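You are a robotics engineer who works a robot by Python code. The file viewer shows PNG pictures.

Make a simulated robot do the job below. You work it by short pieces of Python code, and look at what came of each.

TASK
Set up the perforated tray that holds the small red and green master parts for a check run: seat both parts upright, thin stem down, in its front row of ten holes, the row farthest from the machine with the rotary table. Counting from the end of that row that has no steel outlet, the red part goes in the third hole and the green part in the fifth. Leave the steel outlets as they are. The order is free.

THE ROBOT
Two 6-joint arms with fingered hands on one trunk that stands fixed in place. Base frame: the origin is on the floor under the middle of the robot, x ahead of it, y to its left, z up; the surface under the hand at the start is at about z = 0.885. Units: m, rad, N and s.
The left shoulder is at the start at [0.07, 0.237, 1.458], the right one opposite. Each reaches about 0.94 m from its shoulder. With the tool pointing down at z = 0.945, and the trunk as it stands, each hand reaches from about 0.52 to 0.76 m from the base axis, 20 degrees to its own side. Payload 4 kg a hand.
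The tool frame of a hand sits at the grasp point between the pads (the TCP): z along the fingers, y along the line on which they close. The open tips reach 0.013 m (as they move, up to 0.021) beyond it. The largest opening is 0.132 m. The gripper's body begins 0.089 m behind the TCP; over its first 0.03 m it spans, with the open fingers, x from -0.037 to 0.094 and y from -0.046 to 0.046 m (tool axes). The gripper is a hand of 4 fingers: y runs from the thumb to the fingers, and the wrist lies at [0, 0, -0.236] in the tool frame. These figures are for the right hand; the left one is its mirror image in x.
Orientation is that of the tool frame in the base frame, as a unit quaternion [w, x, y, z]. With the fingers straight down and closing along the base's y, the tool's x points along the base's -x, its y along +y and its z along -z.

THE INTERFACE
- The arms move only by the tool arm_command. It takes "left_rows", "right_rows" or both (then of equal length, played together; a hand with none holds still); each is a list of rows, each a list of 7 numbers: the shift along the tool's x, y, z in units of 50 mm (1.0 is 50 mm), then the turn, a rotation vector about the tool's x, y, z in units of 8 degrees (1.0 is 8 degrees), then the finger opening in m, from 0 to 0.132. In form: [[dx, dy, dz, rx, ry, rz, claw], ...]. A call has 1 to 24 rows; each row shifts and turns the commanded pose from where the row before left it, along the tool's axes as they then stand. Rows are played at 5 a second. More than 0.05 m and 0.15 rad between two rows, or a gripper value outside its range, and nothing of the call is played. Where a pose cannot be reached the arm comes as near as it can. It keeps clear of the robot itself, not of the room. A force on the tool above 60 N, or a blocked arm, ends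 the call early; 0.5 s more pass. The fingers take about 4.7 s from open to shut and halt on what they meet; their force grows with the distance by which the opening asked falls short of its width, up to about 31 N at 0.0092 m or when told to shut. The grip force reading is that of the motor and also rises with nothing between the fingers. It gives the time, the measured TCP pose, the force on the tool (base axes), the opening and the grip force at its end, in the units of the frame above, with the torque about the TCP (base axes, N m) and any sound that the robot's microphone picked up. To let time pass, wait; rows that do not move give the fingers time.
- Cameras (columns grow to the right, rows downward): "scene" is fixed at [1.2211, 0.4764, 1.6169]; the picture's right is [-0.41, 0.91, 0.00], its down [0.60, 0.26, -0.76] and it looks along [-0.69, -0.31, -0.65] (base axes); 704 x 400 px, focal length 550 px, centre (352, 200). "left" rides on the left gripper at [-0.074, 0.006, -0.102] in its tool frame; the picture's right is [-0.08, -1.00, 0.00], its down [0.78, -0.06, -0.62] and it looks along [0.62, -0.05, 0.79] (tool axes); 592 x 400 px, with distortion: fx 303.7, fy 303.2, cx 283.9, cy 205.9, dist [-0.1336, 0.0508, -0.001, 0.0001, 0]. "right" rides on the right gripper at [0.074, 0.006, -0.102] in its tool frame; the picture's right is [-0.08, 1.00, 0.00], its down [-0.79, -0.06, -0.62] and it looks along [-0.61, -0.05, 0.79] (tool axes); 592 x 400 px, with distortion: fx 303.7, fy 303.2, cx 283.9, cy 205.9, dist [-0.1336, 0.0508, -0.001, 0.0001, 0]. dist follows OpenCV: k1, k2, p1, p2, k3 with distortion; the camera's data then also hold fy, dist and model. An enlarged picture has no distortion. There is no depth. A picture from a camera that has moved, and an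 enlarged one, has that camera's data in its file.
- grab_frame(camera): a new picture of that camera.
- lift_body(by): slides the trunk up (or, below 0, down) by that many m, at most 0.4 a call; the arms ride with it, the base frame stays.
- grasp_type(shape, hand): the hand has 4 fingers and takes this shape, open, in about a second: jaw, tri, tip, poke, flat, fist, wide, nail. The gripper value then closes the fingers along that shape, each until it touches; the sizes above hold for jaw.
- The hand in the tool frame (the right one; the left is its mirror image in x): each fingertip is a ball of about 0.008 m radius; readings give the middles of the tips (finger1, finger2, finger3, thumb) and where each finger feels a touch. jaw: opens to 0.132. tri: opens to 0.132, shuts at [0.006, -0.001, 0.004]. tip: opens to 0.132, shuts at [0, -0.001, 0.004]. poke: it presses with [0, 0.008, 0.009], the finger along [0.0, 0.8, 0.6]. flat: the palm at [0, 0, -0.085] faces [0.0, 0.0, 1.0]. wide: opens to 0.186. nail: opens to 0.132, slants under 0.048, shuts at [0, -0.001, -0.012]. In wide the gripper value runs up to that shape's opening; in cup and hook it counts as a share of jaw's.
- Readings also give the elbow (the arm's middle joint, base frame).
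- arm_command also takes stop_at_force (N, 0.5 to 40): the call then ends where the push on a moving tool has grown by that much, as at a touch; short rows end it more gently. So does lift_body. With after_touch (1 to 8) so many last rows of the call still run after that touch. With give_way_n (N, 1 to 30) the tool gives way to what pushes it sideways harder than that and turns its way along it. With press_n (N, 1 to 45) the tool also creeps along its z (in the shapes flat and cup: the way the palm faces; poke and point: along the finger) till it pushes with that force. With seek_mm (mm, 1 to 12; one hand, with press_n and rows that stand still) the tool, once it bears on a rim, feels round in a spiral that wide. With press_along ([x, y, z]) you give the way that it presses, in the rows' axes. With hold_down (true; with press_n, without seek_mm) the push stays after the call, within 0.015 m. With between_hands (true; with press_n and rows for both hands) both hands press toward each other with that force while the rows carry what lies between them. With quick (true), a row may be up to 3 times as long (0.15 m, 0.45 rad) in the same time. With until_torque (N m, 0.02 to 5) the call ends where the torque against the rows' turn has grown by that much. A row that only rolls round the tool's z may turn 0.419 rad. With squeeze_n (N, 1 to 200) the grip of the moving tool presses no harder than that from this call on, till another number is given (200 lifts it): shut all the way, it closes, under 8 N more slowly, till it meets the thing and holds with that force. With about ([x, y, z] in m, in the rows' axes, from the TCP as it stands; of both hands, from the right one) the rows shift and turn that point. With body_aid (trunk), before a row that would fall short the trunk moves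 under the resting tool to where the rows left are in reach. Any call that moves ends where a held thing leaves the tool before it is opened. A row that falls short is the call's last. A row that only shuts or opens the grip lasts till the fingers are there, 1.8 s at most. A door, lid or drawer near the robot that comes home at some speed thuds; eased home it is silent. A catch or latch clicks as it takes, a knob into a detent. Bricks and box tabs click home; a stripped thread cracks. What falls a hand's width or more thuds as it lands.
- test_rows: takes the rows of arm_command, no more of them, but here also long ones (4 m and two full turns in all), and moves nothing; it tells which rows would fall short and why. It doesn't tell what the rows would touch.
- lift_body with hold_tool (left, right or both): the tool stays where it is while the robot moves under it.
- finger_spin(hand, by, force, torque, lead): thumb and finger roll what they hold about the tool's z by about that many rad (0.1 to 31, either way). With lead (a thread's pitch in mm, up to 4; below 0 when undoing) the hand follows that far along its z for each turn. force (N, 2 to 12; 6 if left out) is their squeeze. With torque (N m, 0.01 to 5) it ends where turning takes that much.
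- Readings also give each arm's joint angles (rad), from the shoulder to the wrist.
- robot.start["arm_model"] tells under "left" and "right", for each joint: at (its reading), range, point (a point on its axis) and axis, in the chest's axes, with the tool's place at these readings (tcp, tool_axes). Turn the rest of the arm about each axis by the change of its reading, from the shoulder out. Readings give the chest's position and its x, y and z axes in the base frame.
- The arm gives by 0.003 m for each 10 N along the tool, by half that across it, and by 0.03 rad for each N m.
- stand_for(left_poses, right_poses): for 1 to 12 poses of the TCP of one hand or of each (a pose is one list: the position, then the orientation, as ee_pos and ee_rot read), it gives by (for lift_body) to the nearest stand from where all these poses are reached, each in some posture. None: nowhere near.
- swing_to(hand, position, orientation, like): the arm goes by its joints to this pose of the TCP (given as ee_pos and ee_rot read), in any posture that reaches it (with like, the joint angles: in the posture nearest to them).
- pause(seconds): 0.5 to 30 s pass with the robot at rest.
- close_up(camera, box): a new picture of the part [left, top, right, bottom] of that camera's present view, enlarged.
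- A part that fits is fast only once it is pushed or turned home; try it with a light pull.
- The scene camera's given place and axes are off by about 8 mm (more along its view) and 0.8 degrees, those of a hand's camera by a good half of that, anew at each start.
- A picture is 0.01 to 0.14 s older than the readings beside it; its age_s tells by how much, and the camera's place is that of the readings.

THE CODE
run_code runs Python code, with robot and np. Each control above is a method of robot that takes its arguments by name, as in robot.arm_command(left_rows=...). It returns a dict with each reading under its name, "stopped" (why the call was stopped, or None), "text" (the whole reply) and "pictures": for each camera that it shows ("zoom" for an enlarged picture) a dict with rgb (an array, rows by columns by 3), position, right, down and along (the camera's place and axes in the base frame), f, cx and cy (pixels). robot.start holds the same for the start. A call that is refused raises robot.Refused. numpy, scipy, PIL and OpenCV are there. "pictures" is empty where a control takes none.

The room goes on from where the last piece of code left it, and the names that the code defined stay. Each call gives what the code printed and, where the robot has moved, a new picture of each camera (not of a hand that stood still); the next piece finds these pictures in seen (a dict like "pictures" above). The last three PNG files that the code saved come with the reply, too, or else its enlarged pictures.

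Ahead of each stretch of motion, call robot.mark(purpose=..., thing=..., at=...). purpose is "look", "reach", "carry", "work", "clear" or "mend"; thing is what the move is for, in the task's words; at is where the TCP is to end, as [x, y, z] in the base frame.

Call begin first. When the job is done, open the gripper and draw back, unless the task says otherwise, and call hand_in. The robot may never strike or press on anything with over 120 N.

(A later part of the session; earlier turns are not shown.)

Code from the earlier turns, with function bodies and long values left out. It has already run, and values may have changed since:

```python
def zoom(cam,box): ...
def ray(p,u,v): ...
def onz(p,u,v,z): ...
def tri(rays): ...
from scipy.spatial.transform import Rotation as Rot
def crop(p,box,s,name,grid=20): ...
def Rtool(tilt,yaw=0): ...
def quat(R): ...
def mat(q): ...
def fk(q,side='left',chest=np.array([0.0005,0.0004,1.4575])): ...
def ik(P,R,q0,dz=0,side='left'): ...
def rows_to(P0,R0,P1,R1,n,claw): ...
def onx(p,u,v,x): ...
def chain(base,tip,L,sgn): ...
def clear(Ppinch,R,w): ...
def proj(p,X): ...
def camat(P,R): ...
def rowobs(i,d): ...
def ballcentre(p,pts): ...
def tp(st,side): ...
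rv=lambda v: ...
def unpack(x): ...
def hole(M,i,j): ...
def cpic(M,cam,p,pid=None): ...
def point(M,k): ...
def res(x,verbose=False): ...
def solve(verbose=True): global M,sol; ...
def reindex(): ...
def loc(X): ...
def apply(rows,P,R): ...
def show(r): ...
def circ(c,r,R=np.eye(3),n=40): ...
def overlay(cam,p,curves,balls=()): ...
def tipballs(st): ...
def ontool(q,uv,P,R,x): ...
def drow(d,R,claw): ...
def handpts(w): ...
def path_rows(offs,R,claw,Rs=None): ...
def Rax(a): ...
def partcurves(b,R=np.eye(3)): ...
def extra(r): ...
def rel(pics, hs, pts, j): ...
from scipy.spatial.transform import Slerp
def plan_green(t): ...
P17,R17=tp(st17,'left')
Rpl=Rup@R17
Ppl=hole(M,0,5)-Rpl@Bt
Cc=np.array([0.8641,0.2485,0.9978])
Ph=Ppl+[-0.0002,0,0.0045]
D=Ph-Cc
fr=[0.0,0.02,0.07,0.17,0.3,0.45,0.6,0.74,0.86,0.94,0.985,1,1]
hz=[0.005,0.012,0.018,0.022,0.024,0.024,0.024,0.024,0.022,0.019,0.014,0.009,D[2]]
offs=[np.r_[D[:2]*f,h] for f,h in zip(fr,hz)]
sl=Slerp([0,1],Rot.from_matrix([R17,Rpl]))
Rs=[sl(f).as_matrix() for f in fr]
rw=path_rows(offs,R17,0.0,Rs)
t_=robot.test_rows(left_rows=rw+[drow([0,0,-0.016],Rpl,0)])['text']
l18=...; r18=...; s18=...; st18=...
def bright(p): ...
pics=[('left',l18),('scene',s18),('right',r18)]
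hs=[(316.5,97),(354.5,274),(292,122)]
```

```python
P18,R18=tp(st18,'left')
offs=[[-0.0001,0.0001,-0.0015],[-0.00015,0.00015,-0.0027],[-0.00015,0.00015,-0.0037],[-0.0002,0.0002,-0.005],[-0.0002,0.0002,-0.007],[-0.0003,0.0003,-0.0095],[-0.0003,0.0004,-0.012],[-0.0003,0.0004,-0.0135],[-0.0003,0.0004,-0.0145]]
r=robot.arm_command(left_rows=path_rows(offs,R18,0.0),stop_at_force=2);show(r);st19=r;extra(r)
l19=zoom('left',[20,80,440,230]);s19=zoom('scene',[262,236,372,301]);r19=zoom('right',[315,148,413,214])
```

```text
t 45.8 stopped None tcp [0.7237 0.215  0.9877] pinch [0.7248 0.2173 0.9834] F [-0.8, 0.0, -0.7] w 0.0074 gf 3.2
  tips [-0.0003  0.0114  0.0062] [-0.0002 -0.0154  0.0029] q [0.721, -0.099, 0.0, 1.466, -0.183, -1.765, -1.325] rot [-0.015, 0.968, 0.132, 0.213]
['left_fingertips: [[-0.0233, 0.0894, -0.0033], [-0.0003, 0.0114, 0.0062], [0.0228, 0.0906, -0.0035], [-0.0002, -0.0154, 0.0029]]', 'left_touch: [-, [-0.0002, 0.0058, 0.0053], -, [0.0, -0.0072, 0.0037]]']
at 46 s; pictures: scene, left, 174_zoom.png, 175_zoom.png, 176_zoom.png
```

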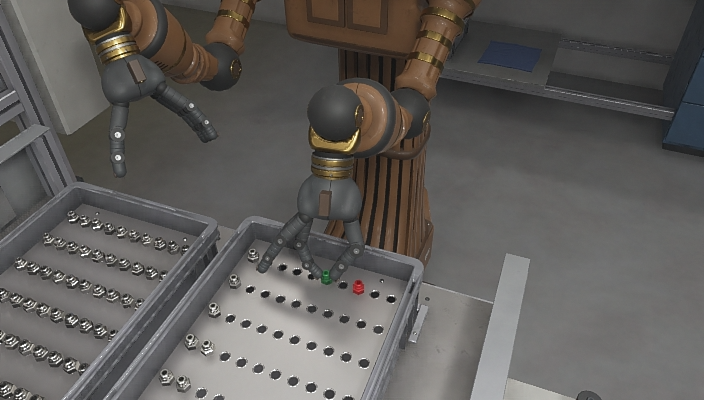

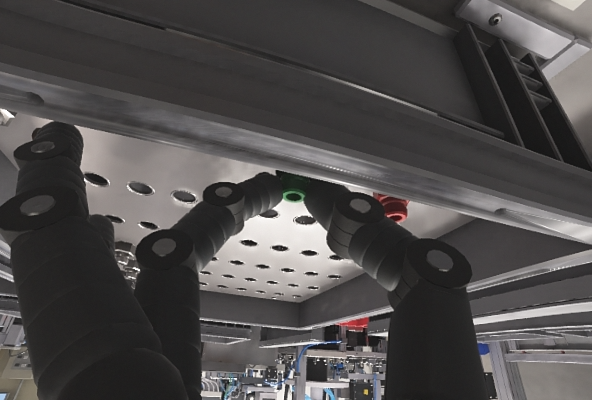

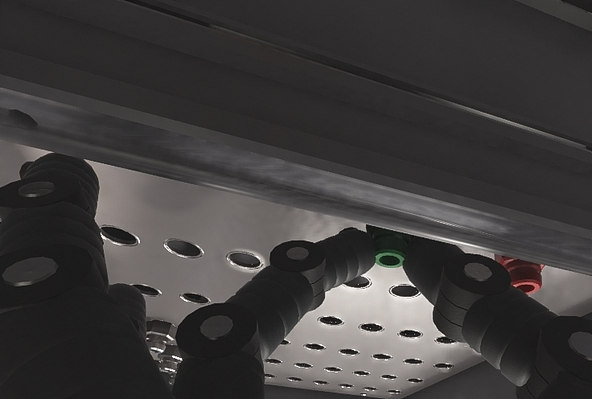

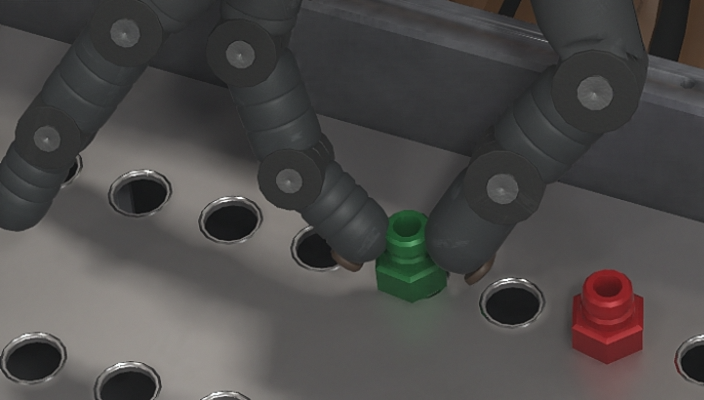

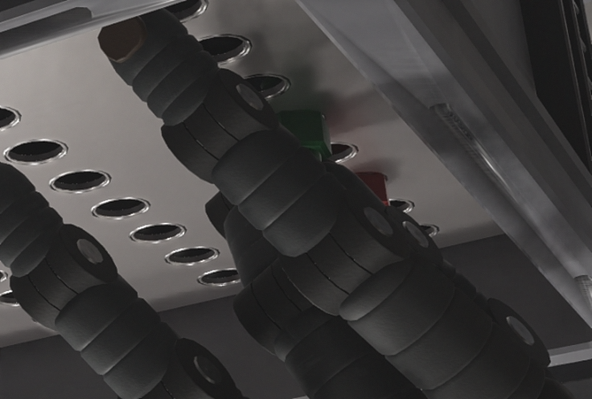

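```python
P19,R19=tp(st19,'left')
offs=[[0,0,0],[0,0,0.005],[0,0,0.014],[0,0,0.028],[0,0.002,0.047],[0,0.006,0.068],[0,0.012,0.088],[0,0.018,0.104],[0,0.022,0.115],[0,0.024,0.12]]
sl=Slerp([0,1],Rot.from_matrix([R19,Rtool(-33,-165)]))
Rs=[sl(f).as_matrix() for f in (0,0,0,0,0.1,0.3,0.55,0.78,0.93,1)]
cl=[0.021,0.021,0.025,0.03,0.036,0.042,0.048,0.054,0.06,0.066]
rw=path_rows(offs,R19,cl,Rs)
t_=robot.test_rows(left_rows=rw)['text'];print(t_)
if t_.startswith('every'):
    robot.mark(purpose='clear',thing='green master part',at=[float(v) for v in P19+offs[-1]])
    r=robot.arm_command(left_rows=rw);show(r);st20=r;extra(r)
    s20=zoom('scene',[240,235,405,320]);r20=zoom('right',[315,148,413,214]);s20b=zoom('scene',[130,190,460,400])
```

```text
every row is in reach
left fingertips at the last pose, as now bent (base frame): [[0.725, 0.146, 1.098], [0.728, 0.229, 1.103], [0.762, 0.156, 1.123], [0.72, 0.253, 1.106]]
t 49.0 stopped None tcp [0.7241 0.2387 1.1089] pinch [0.7261 0.2401 1.1054] F [0.8, -1.7, -0.1] w 0.0654 gf 0.1
  tips [-0.0003  0.0406  0.0049] [ 0.0004 -0.0423  0.0034] q [0.838, -0.084, 0.0, 1.616, -0.23, -1.887, -1.401] rot [-0.036, 0.951, 0.124, 0.282]
['left_fingertips: [[-0.0227, 0.1025, -0.0115], [-0.0003, 0.0406, 0.0049], [0.0232, 0.1017, -0.0118], [0.0004, -0.0423, 0.0034]]']
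at 49 s; pictures: scene, left, 180_zoom.png, 181_zoom.png, 182_zoom.png
```

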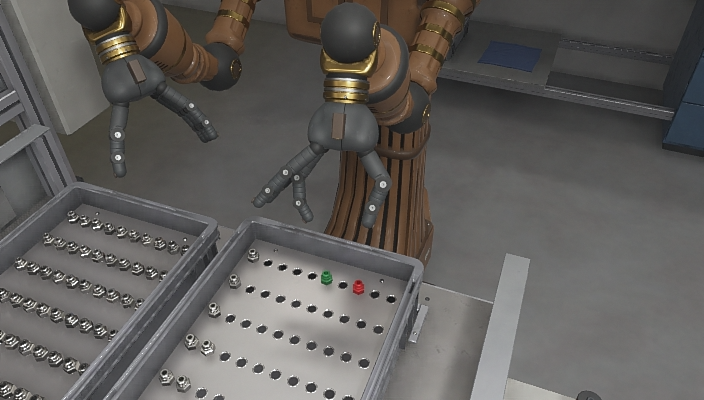

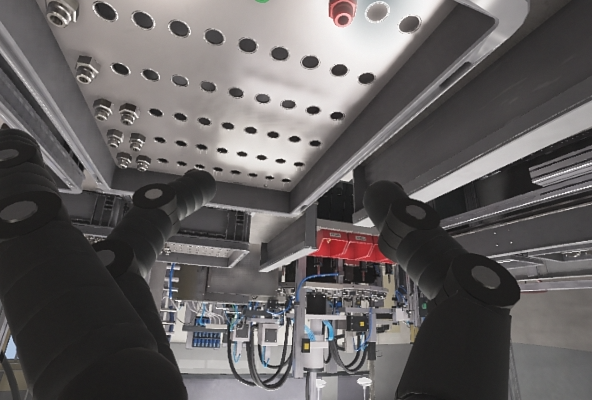

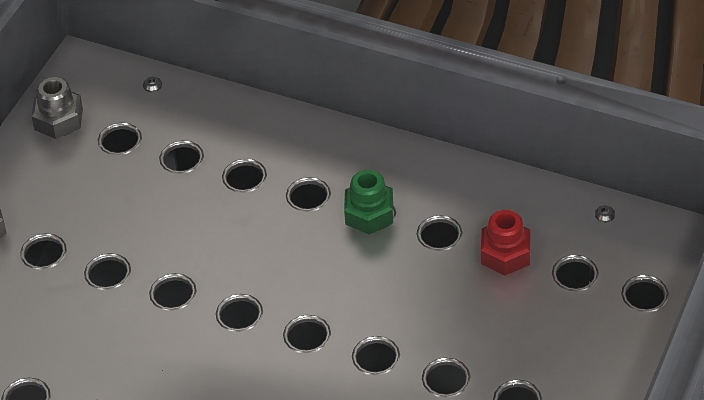

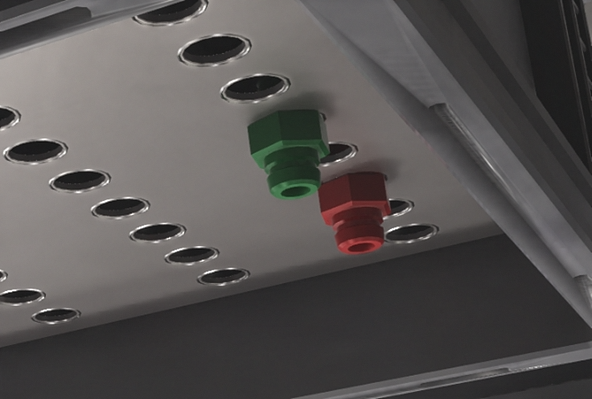

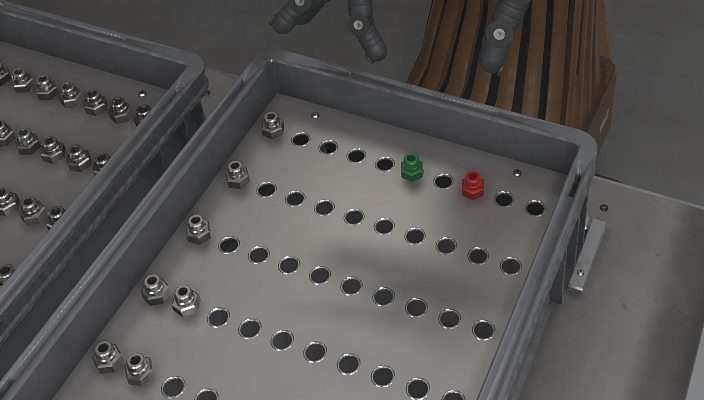

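```python
pics=[('scene',s20),('right',r20)]
print('green top',rel(pics,[(373,213),(292,122)],[(367,181),(295,191)],5))
qr=cpic(M,'right',r20);b=proj(qr,hole(M,0,5))-(292,122)
print('red top',rel(pics,[(506,252),proj(qr,hole(M,0,3))-b],[(506,221),(360,246)],3))
```

```text
green top (array([ 1.31, -0.9 , 18.04]), array([0.05, 0.05]))
red top (array([ 1.33,  0.46, 17.9 ]), array([0.27, 0.27]))
at 49 s; pictures: none, as the robot has not moved
```

Request:
hand_in()

```text
Handed in.
```

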